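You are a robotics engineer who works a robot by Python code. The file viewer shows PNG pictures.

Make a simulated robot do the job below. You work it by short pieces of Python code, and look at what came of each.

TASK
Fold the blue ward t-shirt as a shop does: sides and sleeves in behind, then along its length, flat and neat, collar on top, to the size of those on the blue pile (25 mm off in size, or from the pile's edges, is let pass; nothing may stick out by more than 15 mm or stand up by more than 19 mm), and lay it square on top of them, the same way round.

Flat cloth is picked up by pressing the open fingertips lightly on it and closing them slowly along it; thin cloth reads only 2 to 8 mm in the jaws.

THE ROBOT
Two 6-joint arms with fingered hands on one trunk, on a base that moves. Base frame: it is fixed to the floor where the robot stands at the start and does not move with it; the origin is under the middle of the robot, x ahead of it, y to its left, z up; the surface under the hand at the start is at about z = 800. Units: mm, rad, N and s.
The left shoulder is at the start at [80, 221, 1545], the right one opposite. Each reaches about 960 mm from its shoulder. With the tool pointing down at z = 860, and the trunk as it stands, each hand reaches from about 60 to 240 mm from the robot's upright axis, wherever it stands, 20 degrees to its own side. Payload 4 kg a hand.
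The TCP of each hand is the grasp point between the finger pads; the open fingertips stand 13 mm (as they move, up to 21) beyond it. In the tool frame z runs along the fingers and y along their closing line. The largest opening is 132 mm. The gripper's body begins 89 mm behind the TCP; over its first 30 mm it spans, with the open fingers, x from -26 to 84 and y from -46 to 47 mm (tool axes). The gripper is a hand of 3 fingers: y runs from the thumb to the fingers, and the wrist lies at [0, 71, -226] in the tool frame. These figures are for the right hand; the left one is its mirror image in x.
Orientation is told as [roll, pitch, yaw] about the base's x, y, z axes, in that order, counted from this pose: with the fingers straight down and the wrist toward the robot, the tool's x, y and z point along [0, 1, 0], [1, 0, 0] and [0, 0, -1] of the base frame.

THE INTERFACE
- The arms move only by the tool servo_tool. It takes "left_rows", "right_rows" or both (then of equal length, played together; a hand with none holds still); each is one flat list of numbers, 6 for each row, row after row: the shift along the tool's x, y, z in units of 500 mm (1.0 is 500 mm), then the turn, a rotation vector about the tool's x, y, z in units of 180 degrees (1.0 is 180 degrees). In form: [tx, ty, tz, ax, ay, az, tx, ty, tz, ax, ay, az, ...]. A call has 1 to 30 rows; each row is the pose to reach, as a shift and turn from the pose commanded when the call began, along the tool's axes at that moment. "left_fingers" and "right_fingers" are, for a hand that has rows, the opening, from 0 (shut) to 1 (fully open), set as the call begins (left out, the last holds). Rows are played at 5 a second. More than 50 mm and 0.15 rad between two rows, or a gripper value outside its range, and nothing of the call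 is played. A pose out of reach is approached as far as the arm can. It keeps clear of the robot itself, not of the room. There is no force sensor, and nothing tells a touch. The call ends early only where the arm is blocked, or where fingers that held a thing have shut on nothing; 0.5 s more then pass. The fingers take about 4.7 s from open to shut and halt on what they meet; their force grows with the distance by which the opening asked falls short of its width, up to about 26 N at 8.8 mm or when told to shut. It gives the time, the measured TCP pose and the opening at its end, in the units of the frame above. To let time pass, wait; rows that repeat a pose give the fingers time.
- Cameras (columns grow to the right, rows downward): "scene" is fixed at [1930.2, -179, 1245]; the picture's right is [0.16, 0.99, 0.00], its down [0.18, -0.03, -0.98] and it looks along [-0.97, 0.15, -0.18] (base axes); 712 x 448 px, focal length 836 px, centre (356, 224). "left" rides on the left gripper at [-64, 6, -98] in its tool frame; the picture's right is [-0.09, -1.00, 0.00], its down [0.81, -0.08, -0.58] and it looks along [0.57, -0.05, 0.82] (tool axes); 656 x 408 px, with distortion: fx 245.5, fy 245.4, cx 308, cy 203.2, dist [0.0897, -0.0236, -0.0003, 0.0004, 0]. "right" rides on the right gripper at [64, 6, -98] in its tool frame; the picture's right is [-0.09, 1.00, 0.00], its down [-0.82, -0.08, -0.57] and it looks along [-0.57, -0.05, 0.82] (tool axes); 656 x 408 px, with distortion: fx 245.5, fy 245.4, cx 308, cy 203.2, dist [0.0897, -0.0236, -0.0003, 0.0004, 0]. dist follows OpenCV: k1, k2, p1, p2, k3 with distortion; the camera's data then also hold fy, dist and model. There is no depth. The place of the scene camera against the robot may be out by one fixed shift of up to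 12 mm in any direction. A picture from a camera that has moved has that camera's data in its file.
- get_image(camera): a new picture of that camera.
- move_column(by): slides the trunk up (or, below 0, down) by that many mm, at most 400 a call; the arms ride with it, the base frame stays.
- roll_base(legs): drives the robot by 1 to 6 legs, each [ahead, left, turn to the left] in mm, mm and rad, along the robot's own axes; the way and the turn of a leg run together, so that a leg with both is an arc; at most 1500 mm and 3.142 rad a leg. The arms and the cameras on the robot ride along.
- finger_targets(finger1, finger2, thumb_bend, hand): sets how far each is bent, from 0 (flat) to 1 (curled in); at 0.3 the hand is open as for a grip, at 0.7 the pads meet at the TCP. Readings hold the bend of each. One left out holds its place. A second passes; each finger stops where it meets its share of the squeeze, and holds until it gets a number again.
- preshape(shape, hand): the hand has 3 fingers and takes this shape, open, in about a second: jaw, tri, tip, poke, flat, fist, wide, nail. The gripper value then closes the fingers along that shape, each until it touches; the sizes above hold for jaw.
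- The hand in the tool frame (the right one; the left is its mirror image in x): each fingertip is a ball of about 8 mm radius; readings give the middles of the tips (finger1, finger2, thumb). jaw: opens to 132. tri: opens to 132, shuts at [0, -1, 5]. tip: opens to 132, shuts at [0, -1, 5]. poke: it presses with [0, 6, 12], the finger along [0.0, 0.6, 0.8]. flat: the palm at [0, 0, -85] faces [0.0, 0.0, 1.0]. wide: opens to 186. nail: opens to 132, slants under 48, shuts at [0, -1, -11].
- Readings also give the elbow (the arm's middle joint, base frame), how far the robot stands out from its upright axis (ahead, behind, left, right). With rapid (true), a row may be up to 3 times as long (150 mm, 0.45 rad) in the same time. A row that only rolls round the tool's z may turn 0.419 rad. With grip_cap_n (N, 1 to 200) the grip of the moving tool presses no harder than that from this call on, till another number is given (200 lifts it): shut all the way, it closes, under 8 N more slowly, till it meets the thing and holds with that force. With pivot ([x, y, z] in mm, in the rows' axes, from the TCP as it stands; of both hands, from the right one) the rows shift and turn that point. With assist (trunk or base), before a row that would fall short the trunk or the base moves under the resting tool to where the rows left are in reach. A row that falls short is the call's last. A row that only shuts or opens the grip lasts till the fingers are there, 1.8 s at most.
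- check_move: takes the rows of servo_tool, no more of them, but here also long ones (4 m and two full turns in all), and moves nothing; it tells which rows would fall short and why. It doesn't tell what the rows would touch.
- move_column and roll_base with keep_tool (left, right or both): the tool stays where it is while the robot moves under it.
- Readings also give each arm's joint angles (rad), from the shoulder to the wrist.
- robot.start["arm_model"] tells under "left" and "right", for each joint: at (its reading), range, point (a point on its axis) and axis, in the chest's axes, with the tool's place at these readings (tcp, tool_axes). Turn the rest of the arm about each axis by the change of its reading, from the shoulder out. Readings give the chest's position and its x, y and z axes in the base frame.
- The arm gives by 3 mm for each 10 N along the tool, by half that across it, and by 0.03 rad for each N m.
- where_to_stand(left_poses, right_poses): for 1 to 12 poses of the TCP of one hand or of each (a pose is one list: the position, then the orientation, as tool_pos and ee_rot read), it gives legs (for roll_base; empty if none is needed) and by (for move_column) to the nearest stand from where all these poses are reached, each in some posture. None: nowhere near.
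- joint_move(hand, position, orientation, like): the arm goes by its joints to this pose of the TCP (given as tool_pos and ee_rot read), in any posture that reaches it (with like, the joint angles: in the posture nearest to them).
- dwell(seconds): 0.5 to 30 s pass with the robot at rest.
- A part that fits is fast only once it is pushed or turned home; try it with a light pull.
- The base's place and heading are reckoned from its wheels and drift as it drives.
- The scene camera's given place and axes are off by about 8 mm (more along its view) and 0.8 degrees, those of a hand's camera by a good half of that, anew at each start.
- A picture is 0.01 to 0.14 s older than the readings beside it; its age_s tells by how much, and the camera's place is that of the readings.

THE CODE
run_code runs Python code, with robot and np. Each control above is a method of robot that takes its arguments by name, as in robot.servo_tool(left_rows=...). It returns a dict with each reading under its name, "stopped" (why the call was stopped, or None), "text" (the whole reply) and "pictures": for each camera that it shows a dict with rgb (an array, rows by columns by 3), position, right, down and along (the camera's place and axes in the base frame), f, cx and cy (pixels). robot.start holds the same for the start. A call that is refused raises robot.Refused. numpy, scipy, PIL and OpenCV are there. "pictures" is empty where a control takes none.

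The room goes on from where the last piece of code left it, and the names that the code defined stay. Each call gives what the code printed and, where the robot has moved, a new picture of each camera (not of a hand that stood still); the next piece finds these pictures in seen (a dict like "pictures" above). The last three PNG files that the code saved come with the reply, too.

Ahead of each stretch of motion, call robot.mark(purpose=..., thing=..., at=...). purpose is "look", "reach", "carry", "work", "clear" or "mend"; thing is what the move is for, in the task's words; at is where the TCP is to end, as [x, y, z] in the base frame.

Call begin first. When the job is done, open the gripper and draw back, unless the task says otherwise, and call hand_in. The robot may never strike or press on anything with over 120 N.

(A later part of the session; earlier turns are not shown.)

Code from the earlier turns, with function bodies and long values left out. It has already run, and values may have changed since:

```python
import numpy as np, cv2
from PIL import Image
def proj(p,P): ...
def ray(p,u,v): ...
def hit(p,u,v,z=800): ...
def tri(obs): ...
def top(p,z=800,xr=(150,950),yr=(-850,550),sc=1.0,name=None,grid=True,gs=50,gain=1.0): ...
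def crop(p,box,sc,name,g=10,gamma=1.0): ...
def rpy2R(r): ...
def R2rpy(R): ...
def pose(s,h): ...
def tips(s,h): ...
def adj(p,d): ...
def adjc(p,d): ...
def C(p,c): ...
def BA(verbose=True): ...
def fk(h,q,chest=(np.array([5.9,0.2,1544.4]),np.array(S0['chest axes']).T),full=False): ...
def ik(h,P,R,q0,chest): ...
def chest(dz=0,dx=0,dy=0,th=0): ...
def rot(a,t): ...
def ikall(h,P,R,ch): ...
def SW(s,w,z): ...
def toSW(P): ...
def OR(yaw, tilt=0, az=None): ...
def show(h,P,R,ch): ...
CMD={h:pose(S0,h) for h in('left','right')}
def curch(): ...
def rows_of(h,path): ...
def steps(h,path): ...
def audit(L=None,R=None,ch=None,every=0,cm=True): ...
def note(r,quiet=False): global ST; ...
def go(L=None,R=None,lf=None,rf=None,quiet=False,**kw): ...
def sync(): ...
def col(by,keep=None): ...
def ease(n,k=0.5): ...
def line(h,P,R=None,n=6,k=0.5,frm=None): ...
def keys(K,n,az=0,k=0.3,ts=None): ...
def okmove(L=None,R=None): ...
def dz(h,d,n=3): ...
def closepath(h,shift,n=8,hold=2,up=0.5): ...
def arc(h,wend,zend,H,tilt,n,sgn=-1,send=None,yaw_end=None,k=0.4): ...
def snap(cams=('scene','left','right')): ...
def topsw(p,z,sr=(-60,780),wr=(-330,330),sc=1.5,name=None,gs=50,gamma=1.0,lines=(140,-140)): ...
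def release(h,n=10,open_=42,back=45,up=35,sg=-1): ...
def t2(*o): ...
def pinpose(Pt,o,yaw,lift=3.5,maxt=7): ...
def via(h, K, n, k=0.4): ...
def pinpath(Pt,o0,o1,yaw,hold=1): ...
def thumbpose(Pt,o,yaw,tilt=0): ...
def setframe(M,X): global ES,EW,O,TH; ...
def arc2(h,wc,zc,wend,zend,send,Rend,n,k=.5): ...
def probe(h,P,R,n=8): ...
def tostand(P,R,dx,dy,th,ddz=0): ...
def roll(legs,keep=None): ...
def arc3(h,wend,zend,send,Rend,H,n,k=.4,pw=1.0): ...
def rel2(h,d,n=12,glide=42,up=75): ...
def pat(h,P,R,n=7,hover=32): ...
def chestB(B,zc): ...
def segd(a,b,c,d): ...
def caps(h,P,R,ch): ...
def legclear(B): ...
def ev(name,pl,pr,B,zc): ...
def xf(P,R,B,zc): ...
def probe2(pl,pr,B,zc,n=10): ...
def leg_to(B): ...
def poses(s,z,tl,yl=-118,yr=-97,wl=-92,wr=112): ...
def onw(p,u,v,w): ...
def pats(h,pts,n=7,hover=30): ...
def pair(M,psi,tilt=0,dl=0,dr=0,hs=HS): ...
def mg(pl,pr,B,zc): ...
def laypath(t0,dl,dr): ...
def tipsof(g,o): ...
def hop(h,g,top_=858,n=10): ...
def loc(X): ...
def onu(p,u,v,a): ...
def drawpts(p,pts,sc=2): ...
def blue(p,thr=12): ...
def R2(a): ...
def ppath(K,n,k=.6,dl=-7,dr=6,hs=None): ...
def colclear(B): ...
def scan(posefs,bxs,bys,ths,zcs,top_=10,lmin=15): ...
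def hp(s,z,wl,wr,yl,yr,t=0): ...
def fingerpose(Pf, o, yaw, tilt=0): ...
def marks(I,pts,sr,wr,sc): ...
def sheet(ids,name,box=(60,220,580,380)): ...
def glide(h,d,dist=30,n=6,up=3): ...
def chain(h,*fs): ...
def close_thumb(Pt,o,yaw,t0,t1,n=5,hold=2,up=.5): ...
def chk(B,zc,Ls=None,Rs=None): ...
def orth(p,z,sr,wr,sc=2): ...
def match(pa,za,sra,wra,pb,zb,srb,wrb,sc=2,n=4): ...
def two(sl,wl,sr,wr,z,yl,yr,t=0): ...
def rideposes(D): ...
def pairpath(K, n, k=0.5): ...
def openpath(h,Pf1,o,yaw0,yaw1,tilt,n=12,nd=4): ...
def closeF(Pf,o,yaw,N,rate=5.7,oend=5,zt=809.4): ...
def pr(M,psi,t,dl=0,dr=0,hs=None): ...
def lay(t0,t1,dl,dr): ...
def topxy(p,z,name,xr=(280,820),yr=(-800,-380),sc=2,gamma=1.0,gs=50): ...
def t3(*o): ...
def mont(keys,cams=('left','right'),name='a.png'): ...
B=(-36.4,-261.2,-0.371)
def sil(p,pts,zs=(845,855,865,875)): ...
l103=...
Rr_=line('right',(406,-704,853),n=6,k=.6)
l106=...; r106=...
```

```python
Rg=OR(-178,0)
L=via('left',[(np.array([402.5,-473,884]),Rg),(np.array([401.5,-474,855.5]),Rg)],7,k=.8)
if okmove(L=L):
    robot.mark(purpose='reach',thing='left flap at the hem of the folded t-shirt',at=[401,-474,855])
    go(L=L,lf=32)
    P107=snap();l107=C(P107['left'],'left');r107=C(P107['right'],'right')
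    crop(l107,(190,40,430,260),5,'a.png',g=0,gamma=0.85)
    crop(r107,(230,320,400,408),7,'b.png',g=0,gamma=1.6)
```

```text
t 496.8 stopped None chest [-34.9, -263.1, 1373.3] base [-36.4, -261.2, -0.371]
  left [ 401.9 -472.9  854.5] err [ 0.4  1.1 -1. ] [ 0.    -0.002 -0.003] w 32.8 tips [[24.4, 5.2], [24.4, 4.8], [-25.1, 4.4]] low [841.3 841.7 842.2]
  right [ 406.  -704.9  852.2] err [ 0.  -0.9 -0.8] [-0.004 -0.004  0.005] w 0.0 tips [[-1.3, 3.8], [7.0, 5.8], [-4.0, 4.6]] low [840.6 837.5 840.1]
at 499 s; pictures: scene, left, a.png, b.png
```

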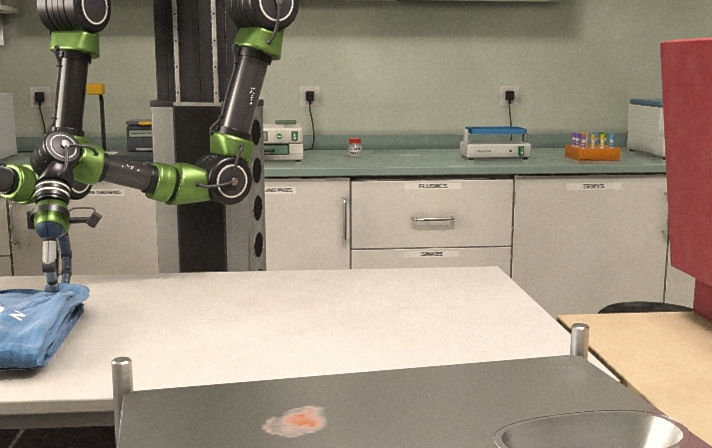

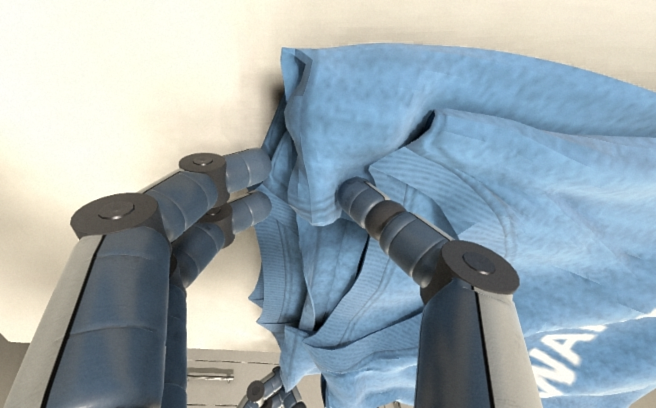

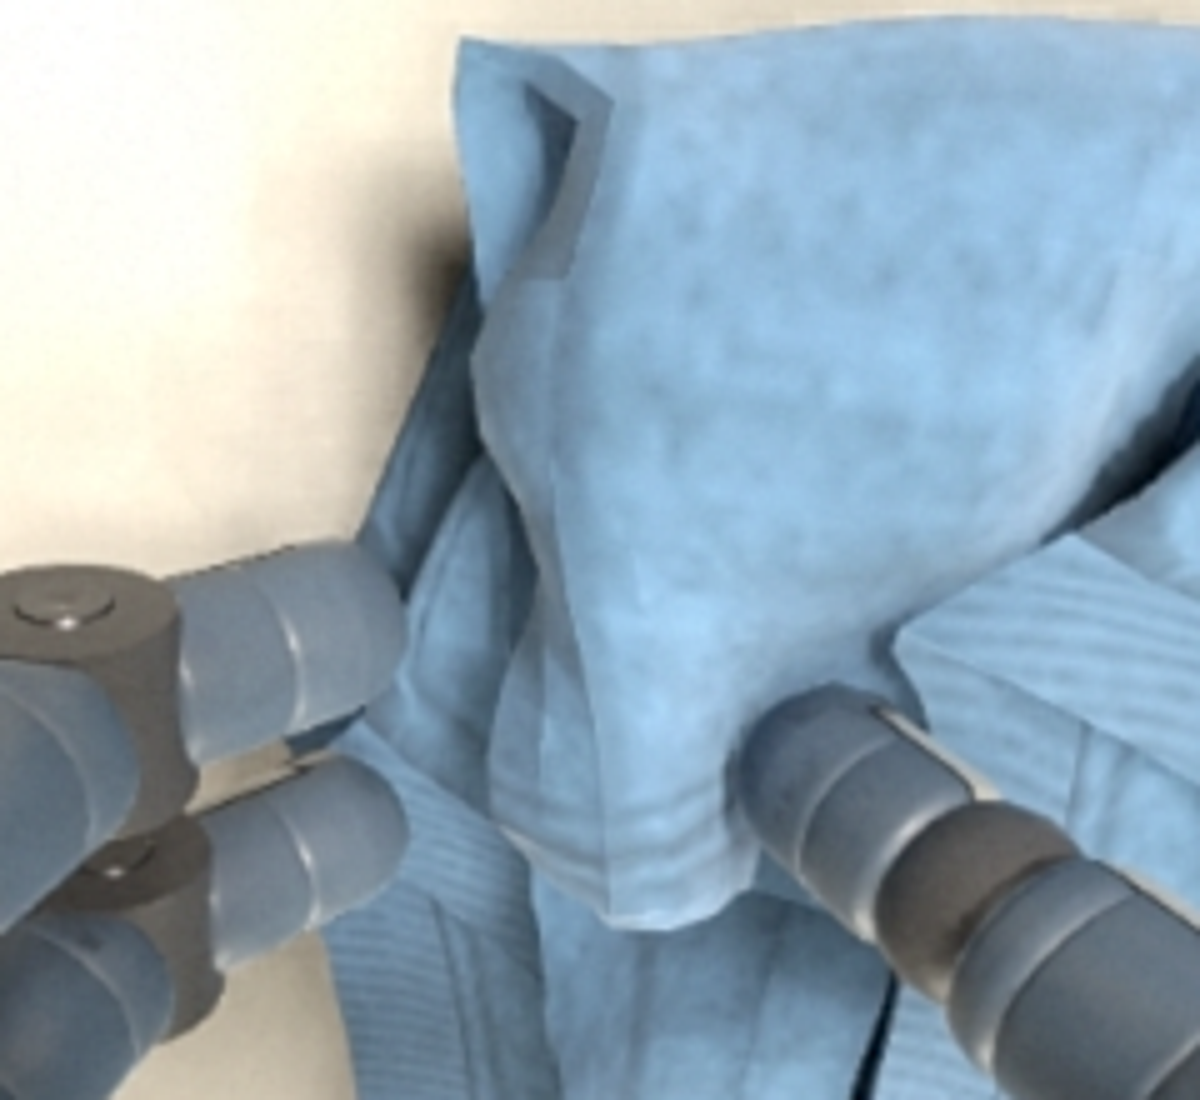

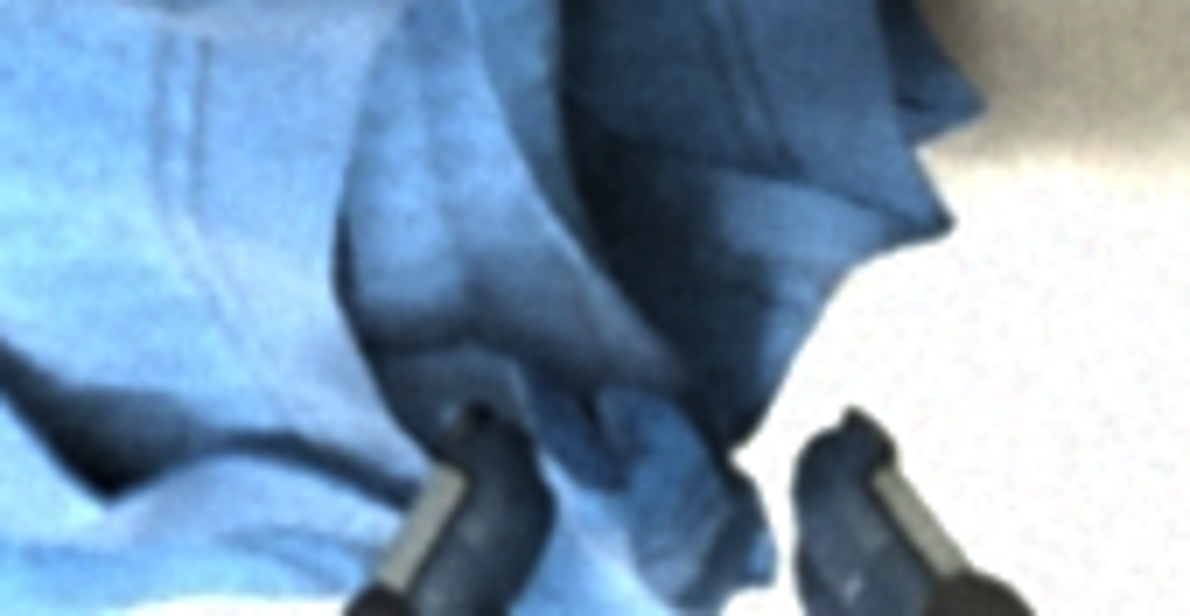

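```python
robot.mark(purpose='work',thing='left flap at the hem of the folded t-shirt (draw it in)',at=[404,-508,855])
L=chain('left',lambda:closepath('left',-6,n=6,hold=2,up=0),lambda:line('left',(404,-508,856),n=7,k=.6))
if okmove(L=L):
    go(L=L,lf=0)
    P108=snap();l108=C(P108['left'],'left');r108=C(P108['right'],'right')
    a=topxy(l107,840,None,xr=(330,660),yr=(-740,-390),sc=2);b=topxy(l108,840,None,xr=(330,660),yr=(-740,-390),sc=2)
    I=Image.new('RGB',(a.width*2,a.height));I.paste(a,(0,0));I.paste(b,(a.width,0));I.save('a.png')
    crop(P108['scene'],(0,265,110,380),8,'c.png',g=10,gamma=0.8)
```

```text
t 503.8 stopped None chest [-34.8, -263.3, 1373.3] base [-36.4, -261.2, -0.371]
  left [ 404.1 -507.1  854.5] err [ 0.1  0.9 -1.5] [ 0.002 -0.002 -0.003] w 0.0 tips [[4.4, 4.6], [4.6, 6.3], [-9.0, 5.0]] low [841.9 840.2 841.5]
  right [ 405.9 -705.1  852.2] err [-0.1 -1.1 -0.8] [-0.004 -0.004  0.005] w 0.0 tips [[-1.3, 3.8], [7.0, 5.8], [-4.0, 4.6]] low [840.6 837.5 840.1]
at 504 s; pictures: scene, left, a.png, c.png
```

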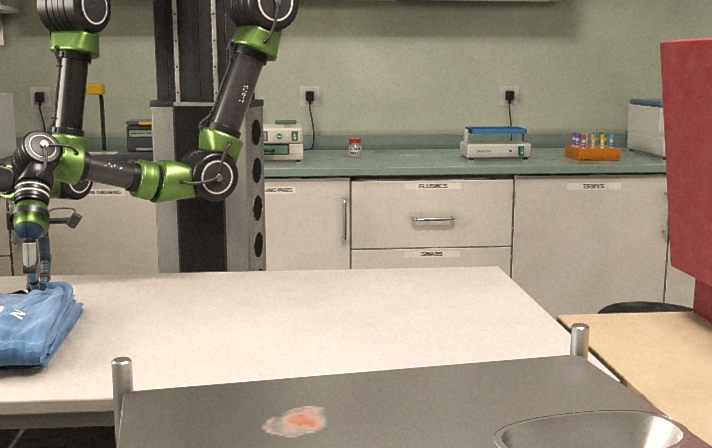

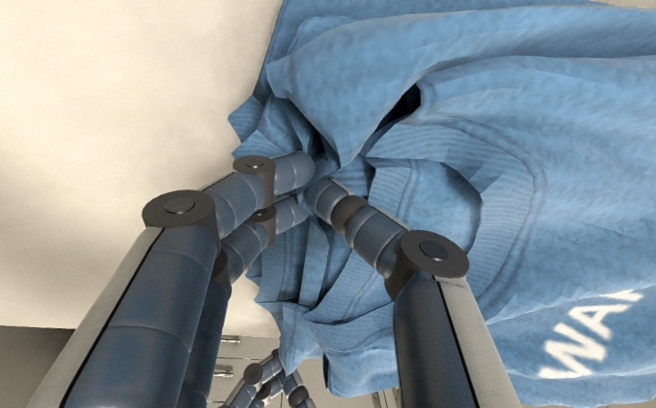

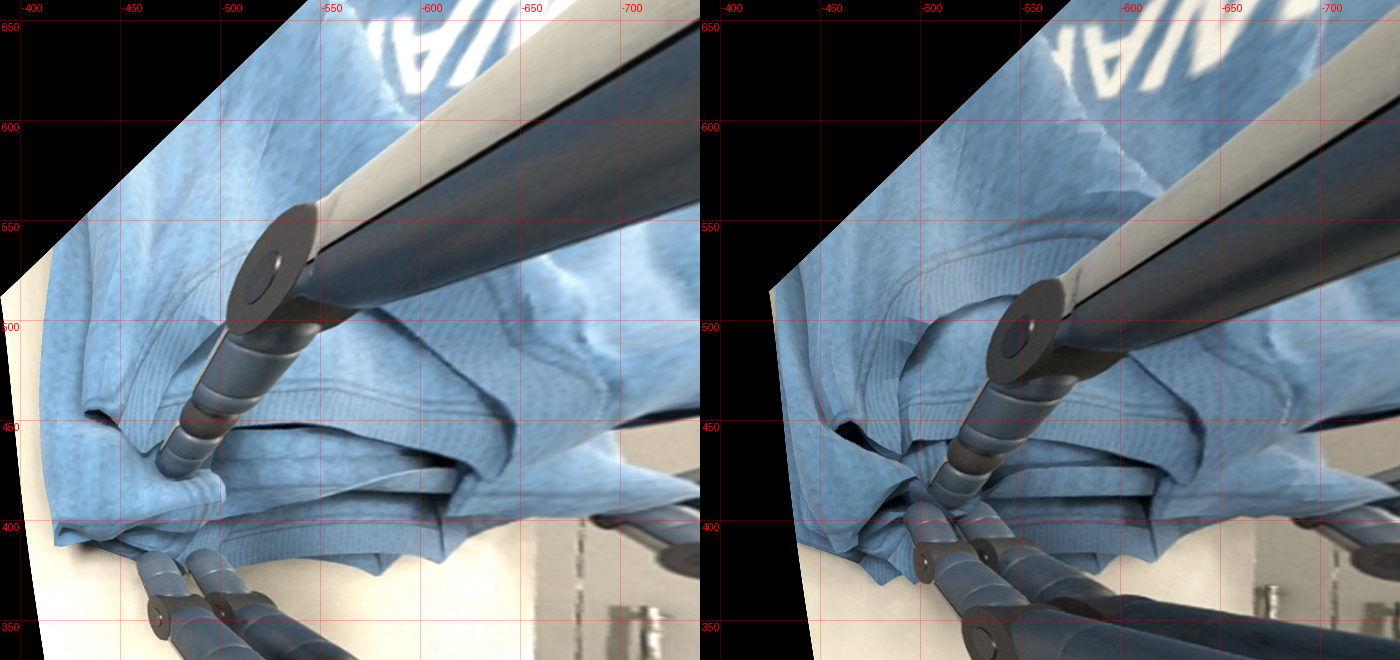

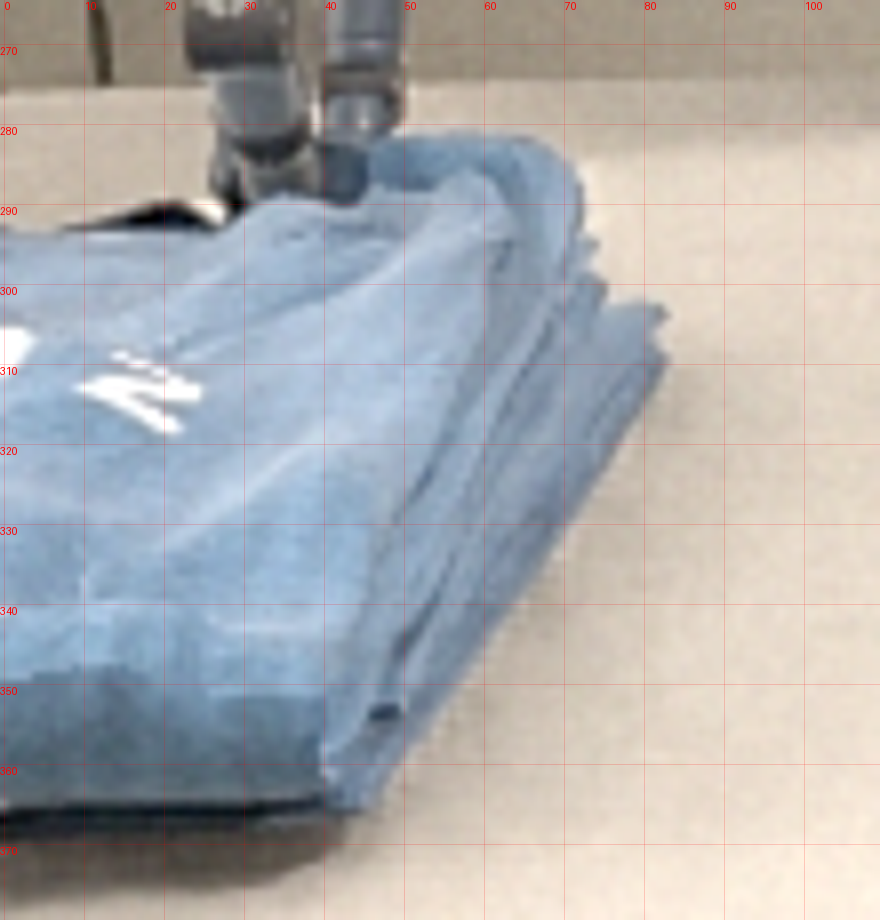

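```python
pl,Rl=CMD['left'];pr_,Rr=CMD['right']
L=line('left',(399,-506,845),n=4,k=.6);Rr_=line('right',(404,-702,843),n=4,k=.6)
if okmove(L=L,R=Rr_):
    go(L=L,R=Rr_,quiet=True)
    robot.mark(purpose='clear',thing='hem corners of the folded t-shirt',at=[425,-470,915])
    def rel(h,P,R,n=7):
        p,Q=CMD[h]
        pre=[(p+[0,0,0.5],Q),(p+[0,0,1.5],Q),(p+[0,0,4],Q)]
        sav=CMD[h];CMD[h]=pre[-1]
        seg=via(h,[(p+[0,0,26],Q),(np.array(P,float),R)],n,k=.5);CMD[h]=sav
        return pre+seg
    L=rel('left',(420,-468,920),OR(-178,3,2));Rr_=rel('right',(425,-668,922),OR(-174,5,6))
    if okmove(L=L,R=Rr_):
        go(L=L,R=Rr_,lf=44,rf=44)
    P109=snap();l109=C(P109['left'],'left');r109=C(P109['right'],'right')
    crop(l109,(215,20,395,335),5,'a.png',g=10,gamma=0.8)
    crop(r109,(215,30,395,345),5,'b.png',g=10,gamma=1.4)
    a=topxy(l109,848,None,xr=(330,600),yr=(-740,-390),sc=3);b=topxy(r109,848,None,xr=(330,600),yr=(-740,-390),sc=3)
    I=Image.new('RGB',(a.width,a.height*2));I.paste(a,(0,0));I.paste(b,(0,a.height));I.save('c.png')
```

```text
t 509.4 stopped None chest [-34.7, -263.3, 1373.3] base [-36.4, -261.2, -0.371]
  left [ 419.9 -467.2  918.9] err [-0.1  0.8 -1.1] [-0.     0.005 -0.003] w 44.5 tips [[30.8, 5.6], [29.2, 5.3], [-31.8, 4.5]] low [903.9 904.2 907.9]
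  right [ 424.3 -669.2  921.2] err [-0.7 -1.2 -0.8] [-0.002  0.     0.004] w 44.7 tips [[29.9, 4.7], [30.5, 5.1], [-30.1, 4.0]] low [905.9 905.4 911.8]
at 509 s; pictures: scene, right, left, a.png, b.png, c.png
```

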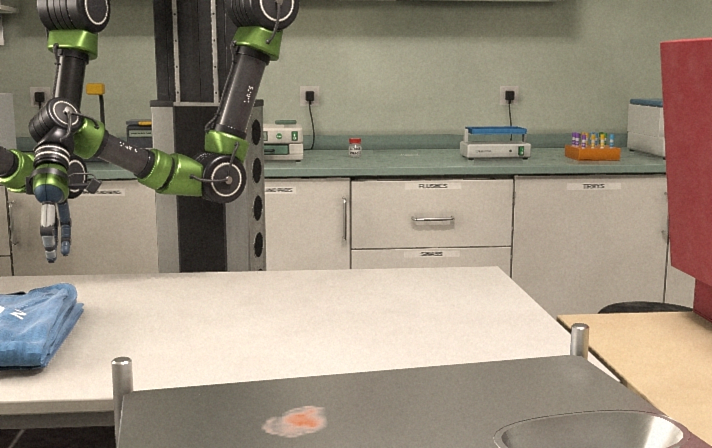

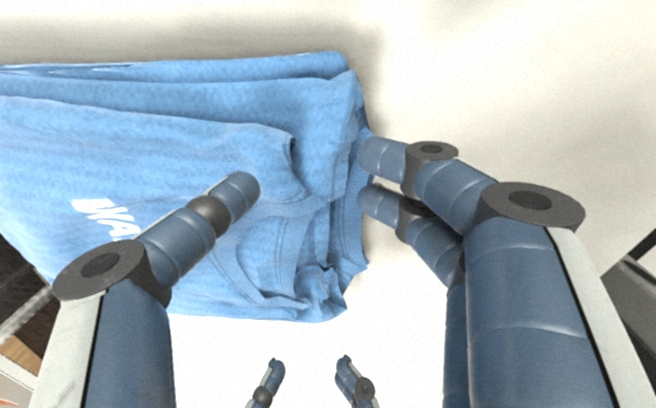

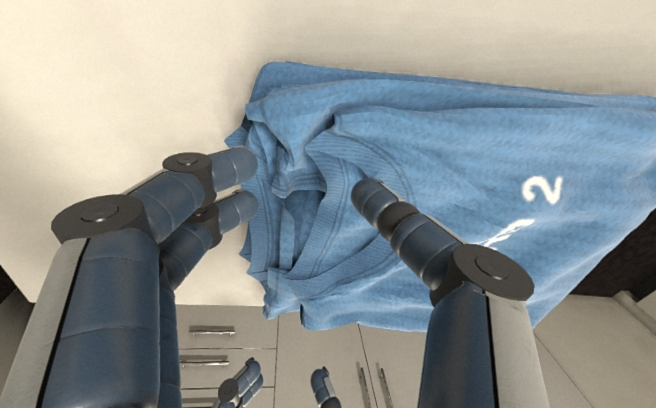

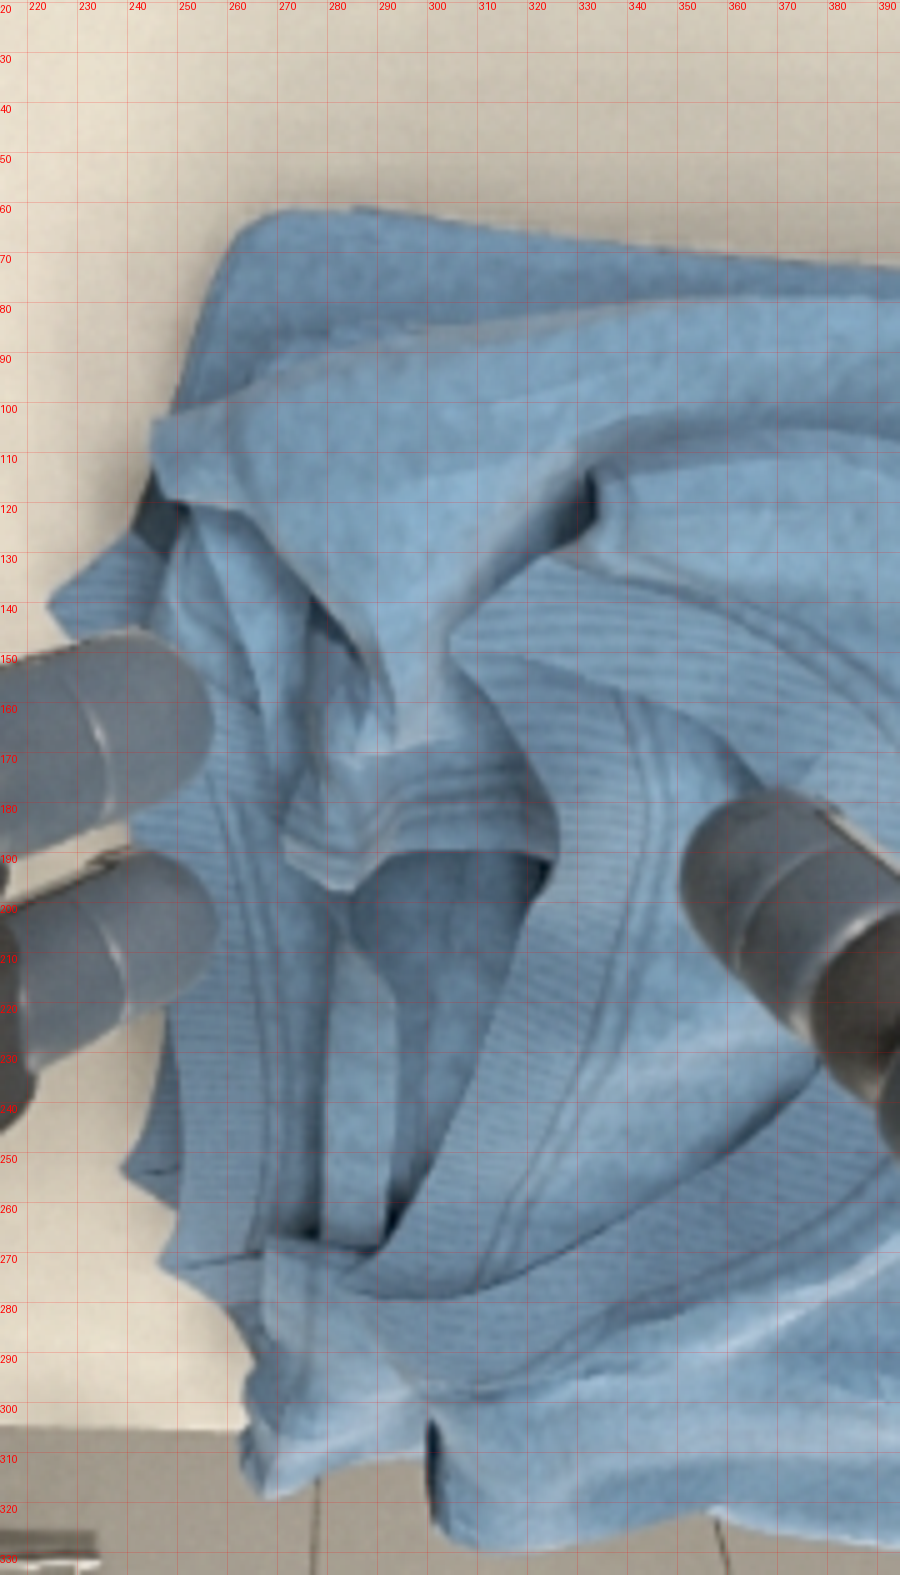

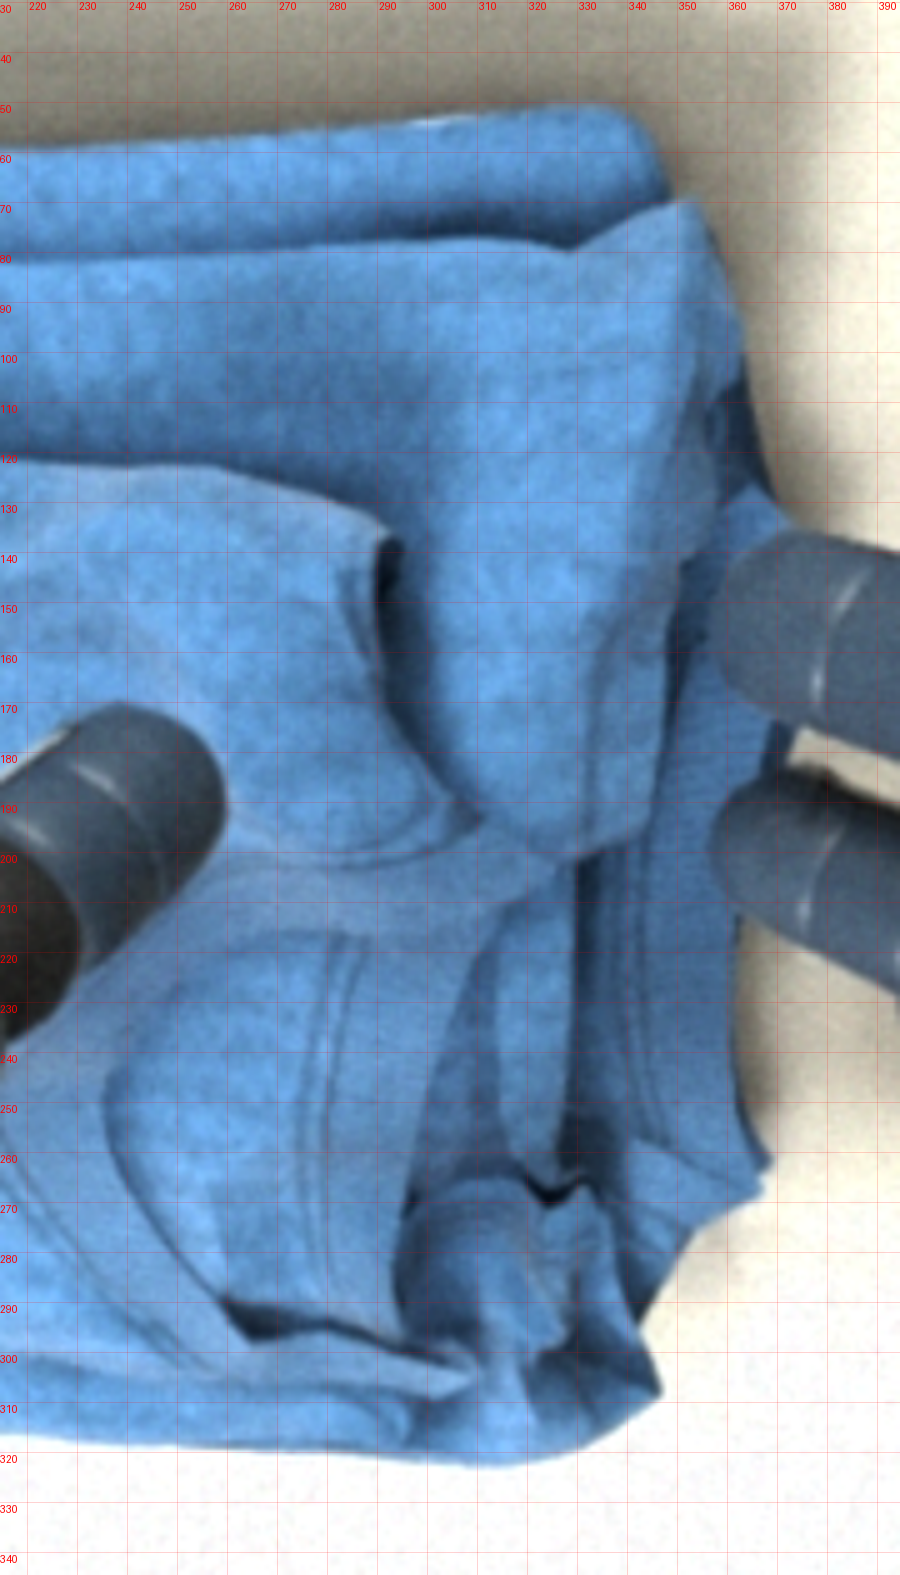

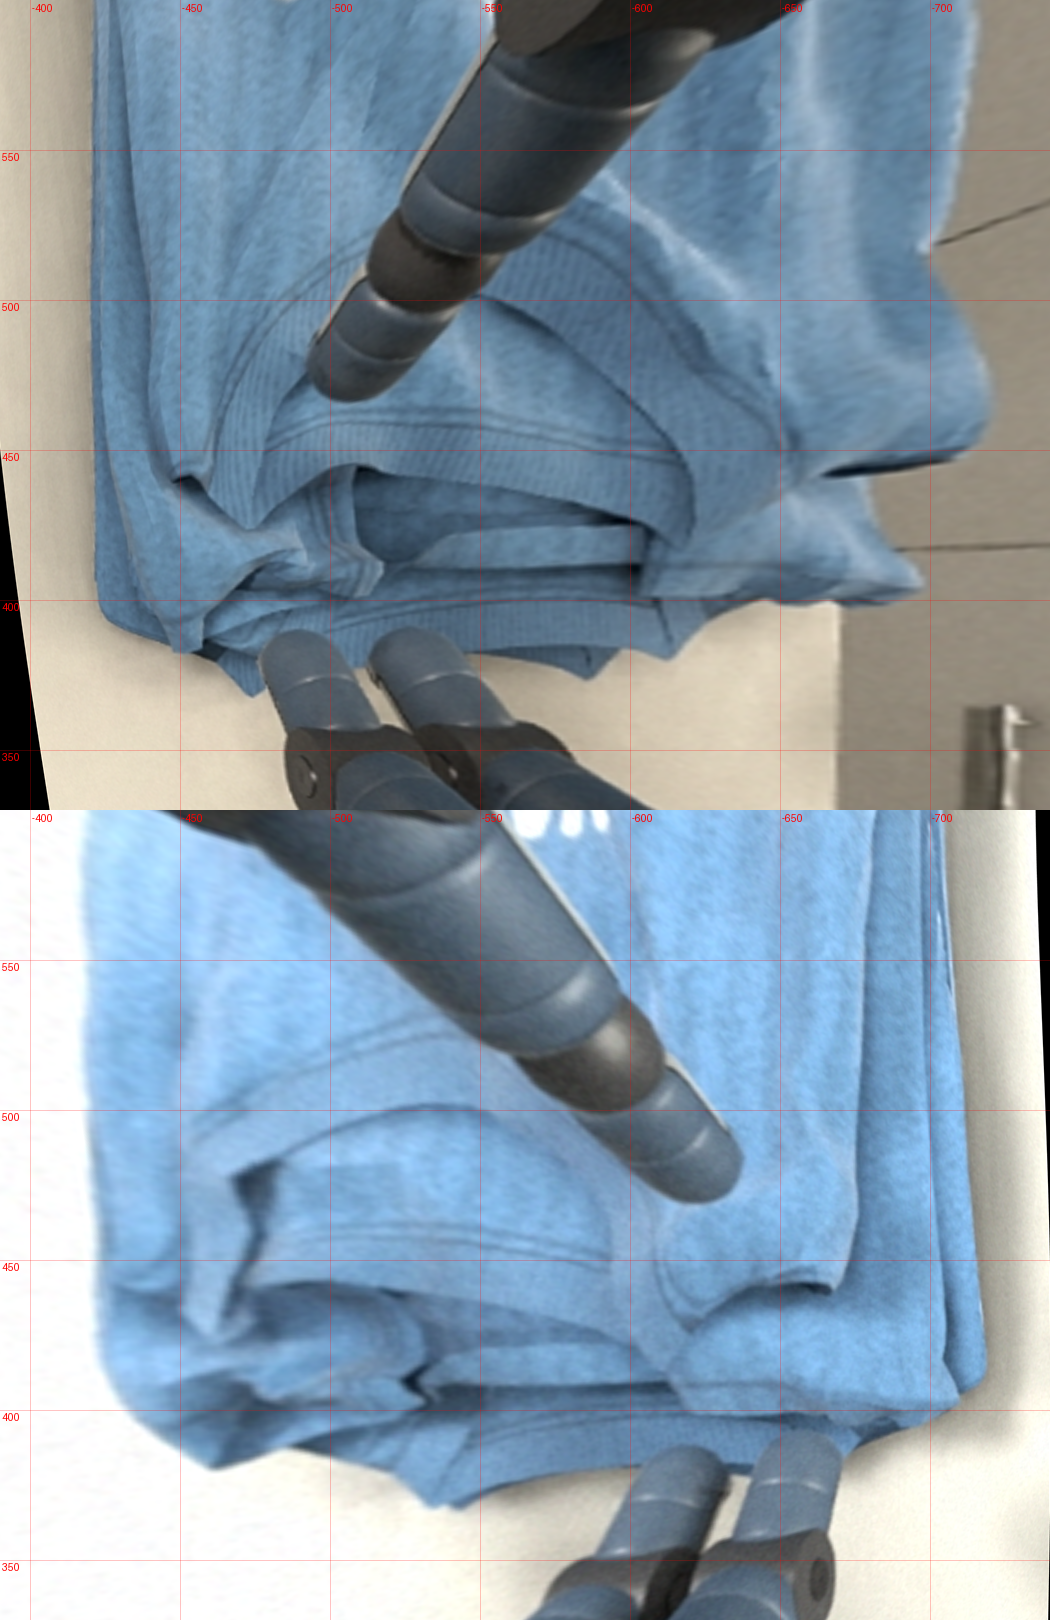

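```python
print('Ltip',t3((l109,304,147),(r109,309,305)))
print('Lsh',t3((l109,334,114),(r109,296,316)))
print('L band corner',t3((l109,325,132),(r109,300,309)))
print('Rtip',t3((l109,283,277),(r109,326,203)))
print('R band corner',t3((l109,297,298),(r109,311,193)))
print('Rsh top',t3((l109,302,324),(r109,289,145)))
print('R flap corner',t3((l109,267,267),(r109,343,198)))
print('R hem corner',t3((l109,268,319),(r109,350,70)))
print('L hem corner',t3((l109,246,118),(r109,347,308)),t3((l109,245,104),(r109,347,308)))
print('ridge',t3((l109,294,168),(r109,314,298)))
print('flap ridge end',t3((l109,283,197),(r109,323,276)))
print('pile L tip',t3((l109,224,141),(r109,367,267)))
print('back neck',t3((l109,326,190),(r109,294,280)))
```

```text
Ltip ([423.6, -469.9, 853.9], [[1.1, 0.1], [0.6, 0.0]])
Lsh ([439.5, -445.8, 854.4], [[0.2, 0.0], [0.1, -0.0]])
L band corner ([435.4, -458.3, 852.8], [[-0.7, -0.1], [-0.4, 0.0]])
Rtip ([415.3, -613.5, 851.6], [[-2.3, -0.1], [-2.9, -0.1]])
R band corner ([429.3, -630.1, 863.6], [[-4.3, -0.4], [-5.8, 0.2]])
Rsh top ([441.4, -669.4, 868.4], [[-1.5, -0.3], [-2.7, 0.1]])
R flap corner ([399.5, -612.3, 840.7], [[-0.9, 0.0], [-1.1, -0.1]])
R hem corner ([404.6, -708.5, 841.3], [[-0.3, -0.0], [-0.7, 0.0]])
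L hem corner ([381.0, -457.6, 845.2], [[-2.5, -0.1], [-1.4, -0.3]]) ([380.0, -450.1, 840.4], [[-2.4, -0.1], [-1.3, -0.3]])
ridge ([418.2, -486.0, 855.2], [[1.1, 0.1], [0.7, 0.0]])
flap ridge end ([410.9, -516.4, 848.8], [[-0.2, -0.0], [-0.2, -0.0]])
pile L tip ([357.4, -490.5, 809.1], [[-1.0, 0.0], [-0.7, -0.2]])
back neck ([443.4, -506.0, 849.4], [[-2.0, -0.3], [-1.5, 0.2]])
at 509 s; pictures: none, as the robot has not moved
```

```python
def fp(Pf,o,psi,t):
    R=OR(psi,t,psi+180);return (np.array(Pf,float)-R@np.array([0,o/2+8,5.2]),R)
gL=thumbpose((455,-461,846),40,-179,4)
K=[fp((412,-464,872),40,-179,12),fp((409,-464,853),40,-179,13),fp((398,-464,842),40,-179,12)]
gR=thumbpose((467,-652,848),34,-176,4)
L=chain('left',lambda:via('left',K,9,k=.7),lambda:line('left',*gL,n=4,k=.7))
Rr_=via('right',[(gR[0]+[0,0,36],gR[1]),gR],13,k=.8)
print(gL[0],gL[0]+gL[1]@[0,28,5.2],gR[0],gR[0]+gR[1]@[0,25,5.2],mg(gL,gR,B,1373))
if okmove(L=L,R=Rr_):
    robot.mark(purpose='reach',thing='shoulders of the folded t-shirt',at=gL[0].round().tolist())
    go(L=L,R=Rr_,lf=40,rf=34)
    P110=snap();l110=C(P110['left'],'left');r110=C(P110['right'],'right')
    crop(l110,(190,40,430,260),5,'a.png',g=0,gamma=0.85)
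    crop(r110,(200,60,440,280),5,'b.png',g=0,gamma=1.3)
    a=crop(r110,(230,310,400,408),6,'t.png',g=0,gamma=1.6);b=crop(l110,(230,310,400,408),6,'t.png',g=0,gamma=0.9)
    Image.fromarray(np.vstack([np.array(a),np.array(b)])).save('c.png')
    Image.open('a.png').save('a.png');Image.open('b.png').save('b.png')
```

```text
[ 426.368 -461.5    852.213] [ 398.078 -461.994  848.979] [ 441.419 -653.789  854.003] [ 416.179 -655.554  850.56 ] (np.float64(0.48748283818693383), np.float64(0.2820967612509646), np.float64(60.2144251504059))
t 512.7 stopped None chest [-34.7, -263.1, 1373.3] base [-36.4, -261.2, -0.371]
  left [ 426.5 -460.8  851.4] err [ 0.1  0.7 -0.8] [ 0.002 -0.004 -0.004] w 40.2 tips [[28.0, 5.3], [28.4, 5.0], [-29.2, 4.1]] low [840.  840.3 837.4]
  right [ 441.3 -654.7  853.9] err [-0.1 -0.9 -0.1] [-0.003 -0.007  0.002] w 34.6 tips [[24.6, 5.5], [25.0, 4.7], [-25.9, 4.2]] low [842.  842.7 840.1]
at 514 s; pictures: scene, right, left, c.png, a.png, b.png
```

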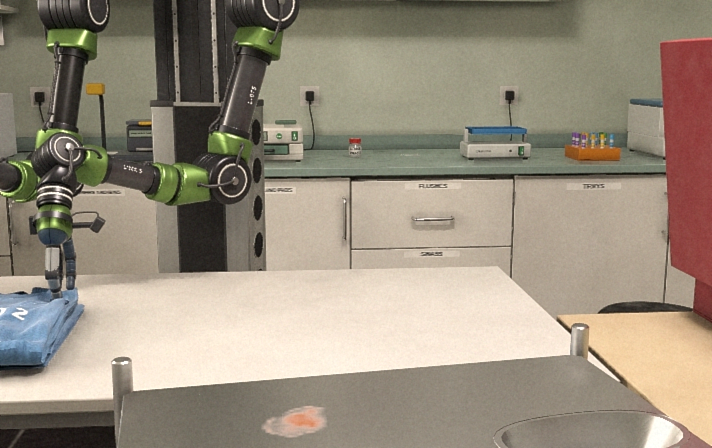

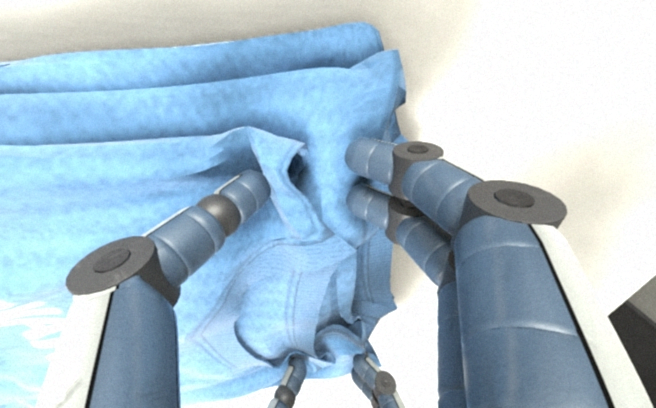

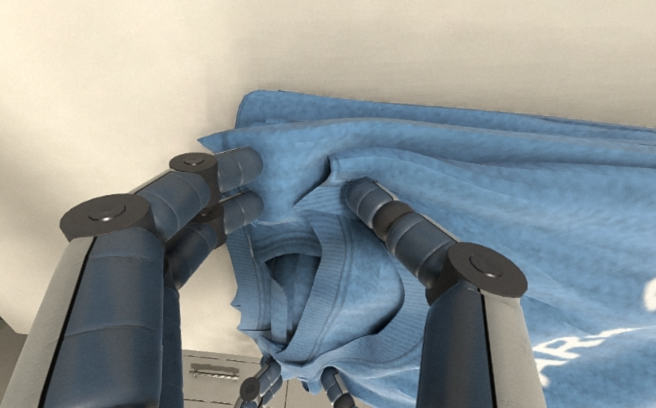

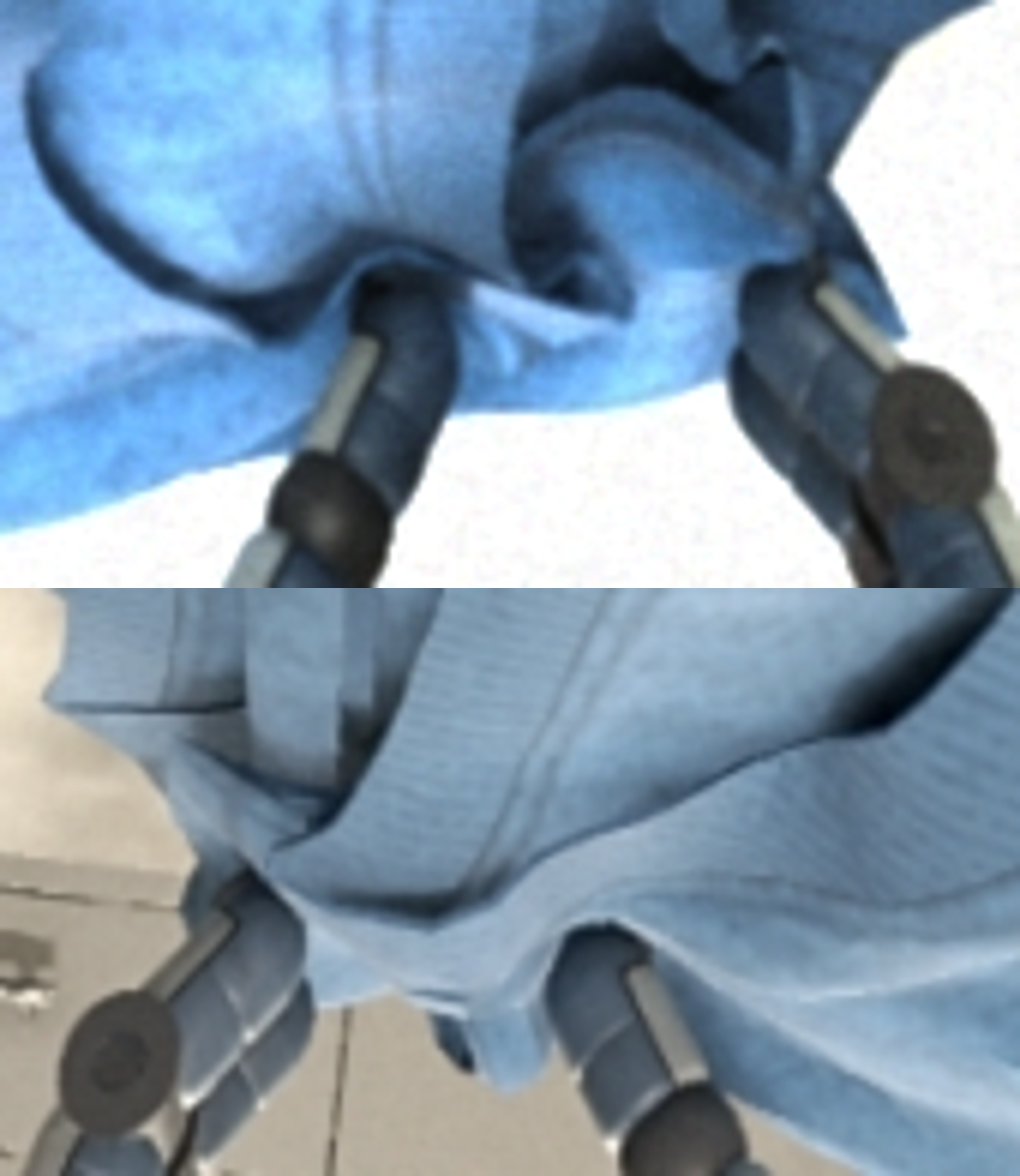

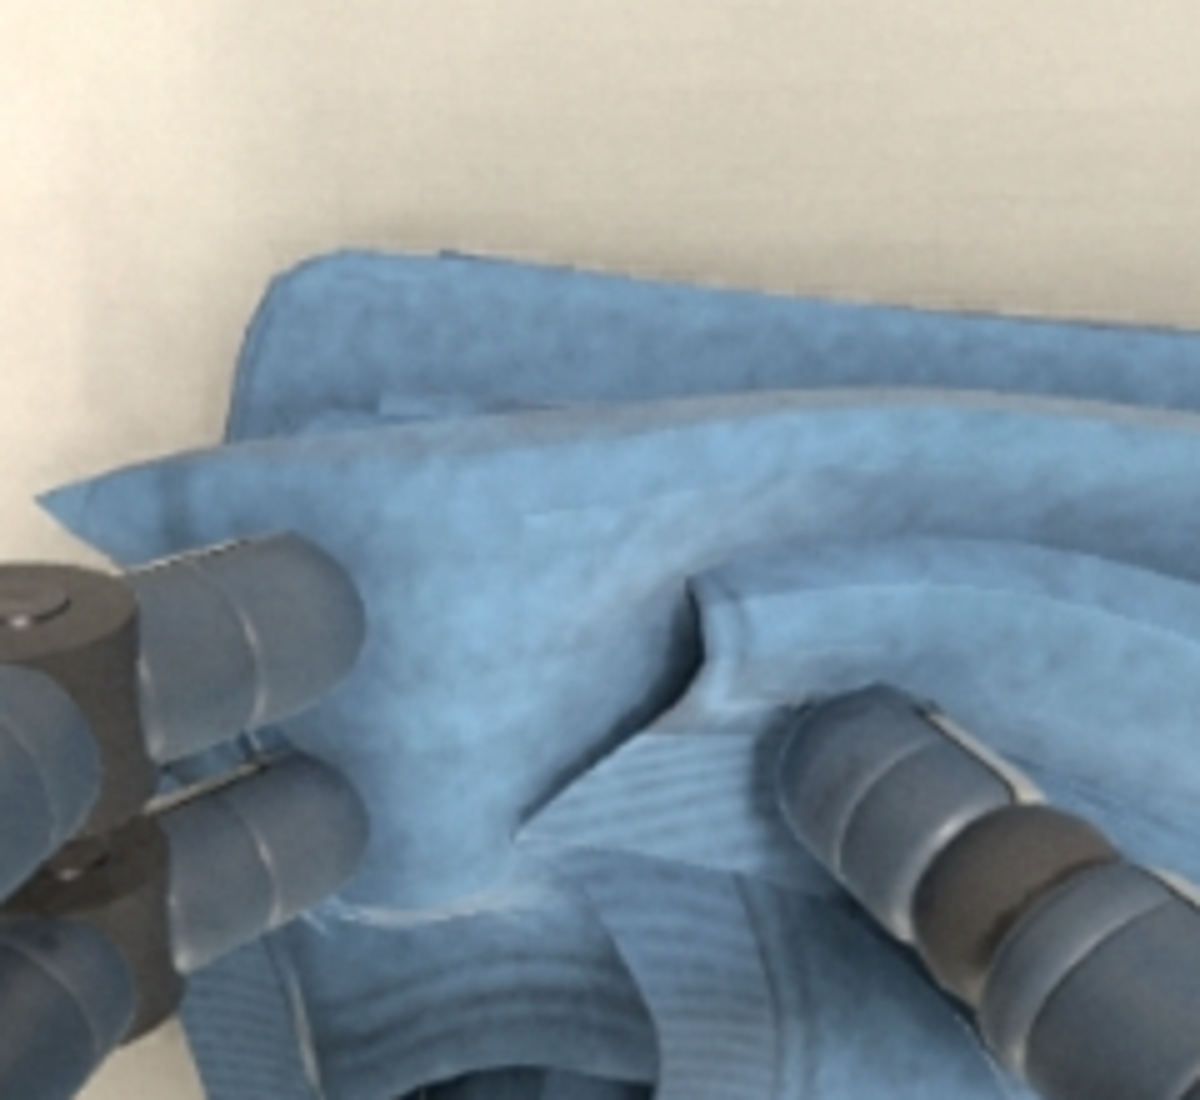

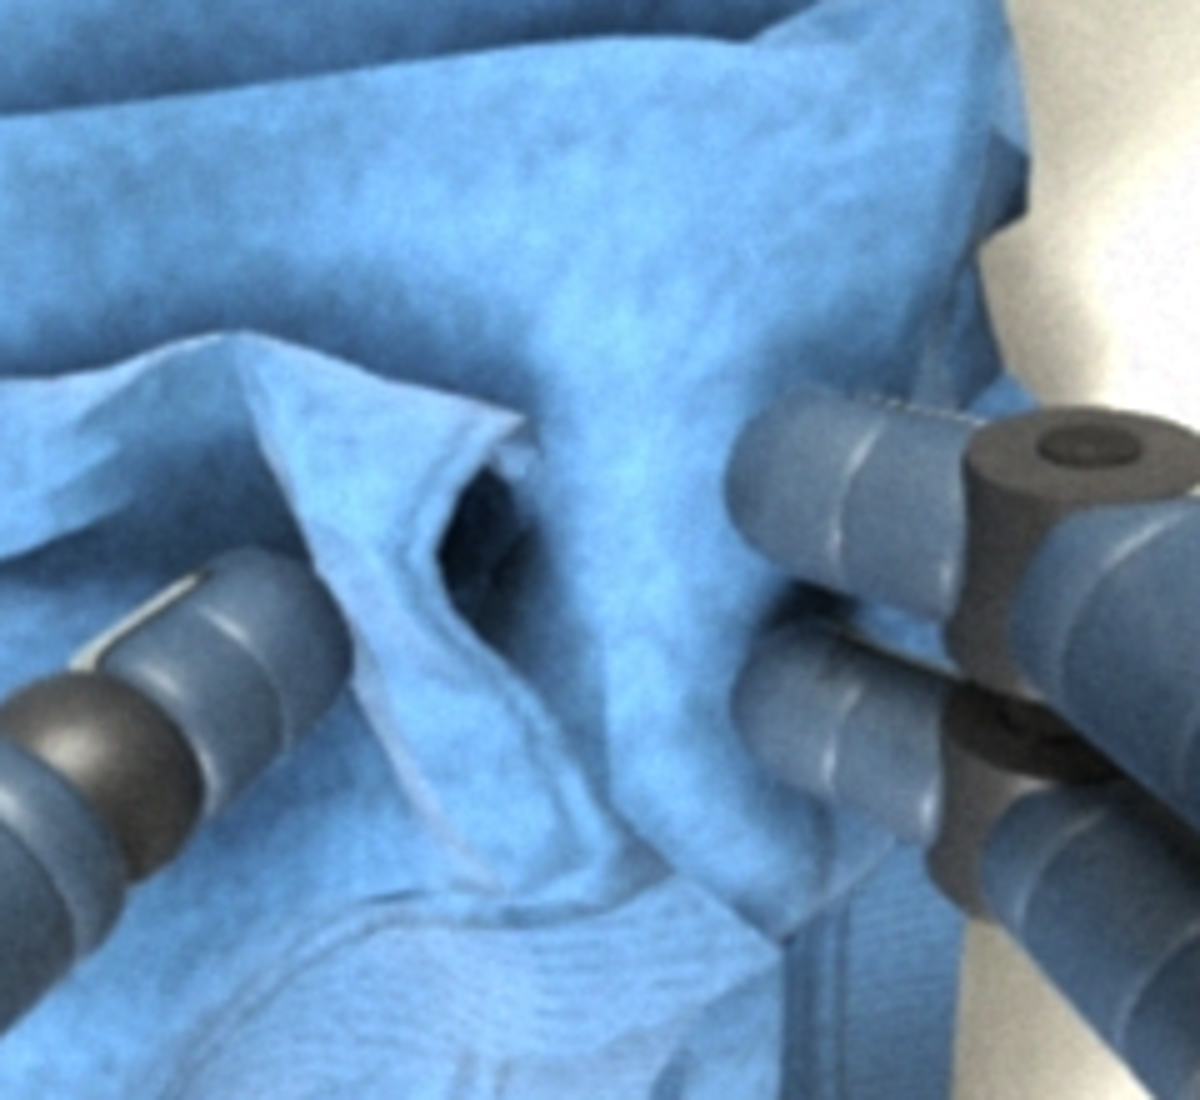

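```python
TL=np.array([455,-461,846.]);TR=np.array([467,-652,848.5])
L=line('left',*thumbpose(TL,40,-179,16),n=3,k=.5)
Rr_=line('right',*thumbpose(TR,34,-176,11),n=3,k=.5)
if okmove(L=L,R=Rr_):
    go(L=L,R=Rr_,quiet=True)
    L=[thumbpose(TL,o,-179,t) for o,t in [(36,18),(31,19),(27,18),(26,11),(26,3),(26,-3),(26,-5)]]
    if okmove(L=L):
        go(L=L,lf=26)
    P111=snap();l111=C(P111['left'],'left');r111=C(P111['right'],'right')
    crop(l111,(190,40,430,260),5,'a.png',g=0,gamma=0.85)
    crop(r111,(200,60,440,280),5,'b.png',g=0,gamma=1.3)
    a=crop(r111,(230,310,400,408),6,'t.png',g=0,gamma=1.6);b=crop(l111,(230,310,400,408),6,'t.png',g=0,gamma=0.9)
    Image.fromarray(np.vstack([np.array(a),np.array(b)])).save('c.png')
    Image.open('a.png').save('a.png');Image.open('b.png').save('b.png')
```

```text
t 516.9 stopped None chest [-34.8, -263.0, 1373.3] base [-36.4, -261.2, -0.371]
  left [ 432.5 -460.8  847.5] err [-0.2  0.6 -0.8] [ 0.002 -0.002 -0.002] w 24.4 tips [[21.5, 6.1], [21.0, 6.5], [-22.4, 3.9]] low [831.5 831.1 837.6]
  right [ 442.6 -654.6  857. ] err [ 0.3 -0.9 -0.6] [-0.005 -0.005  0.003] w 33.8 tips [[24.6, 5.5], [25.0, 4.7], [-25.7, 5.1]] low [848.2 849.  839.2]
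at 517 s; pictures: scene, right, left, c.png, a.png, b.png
```

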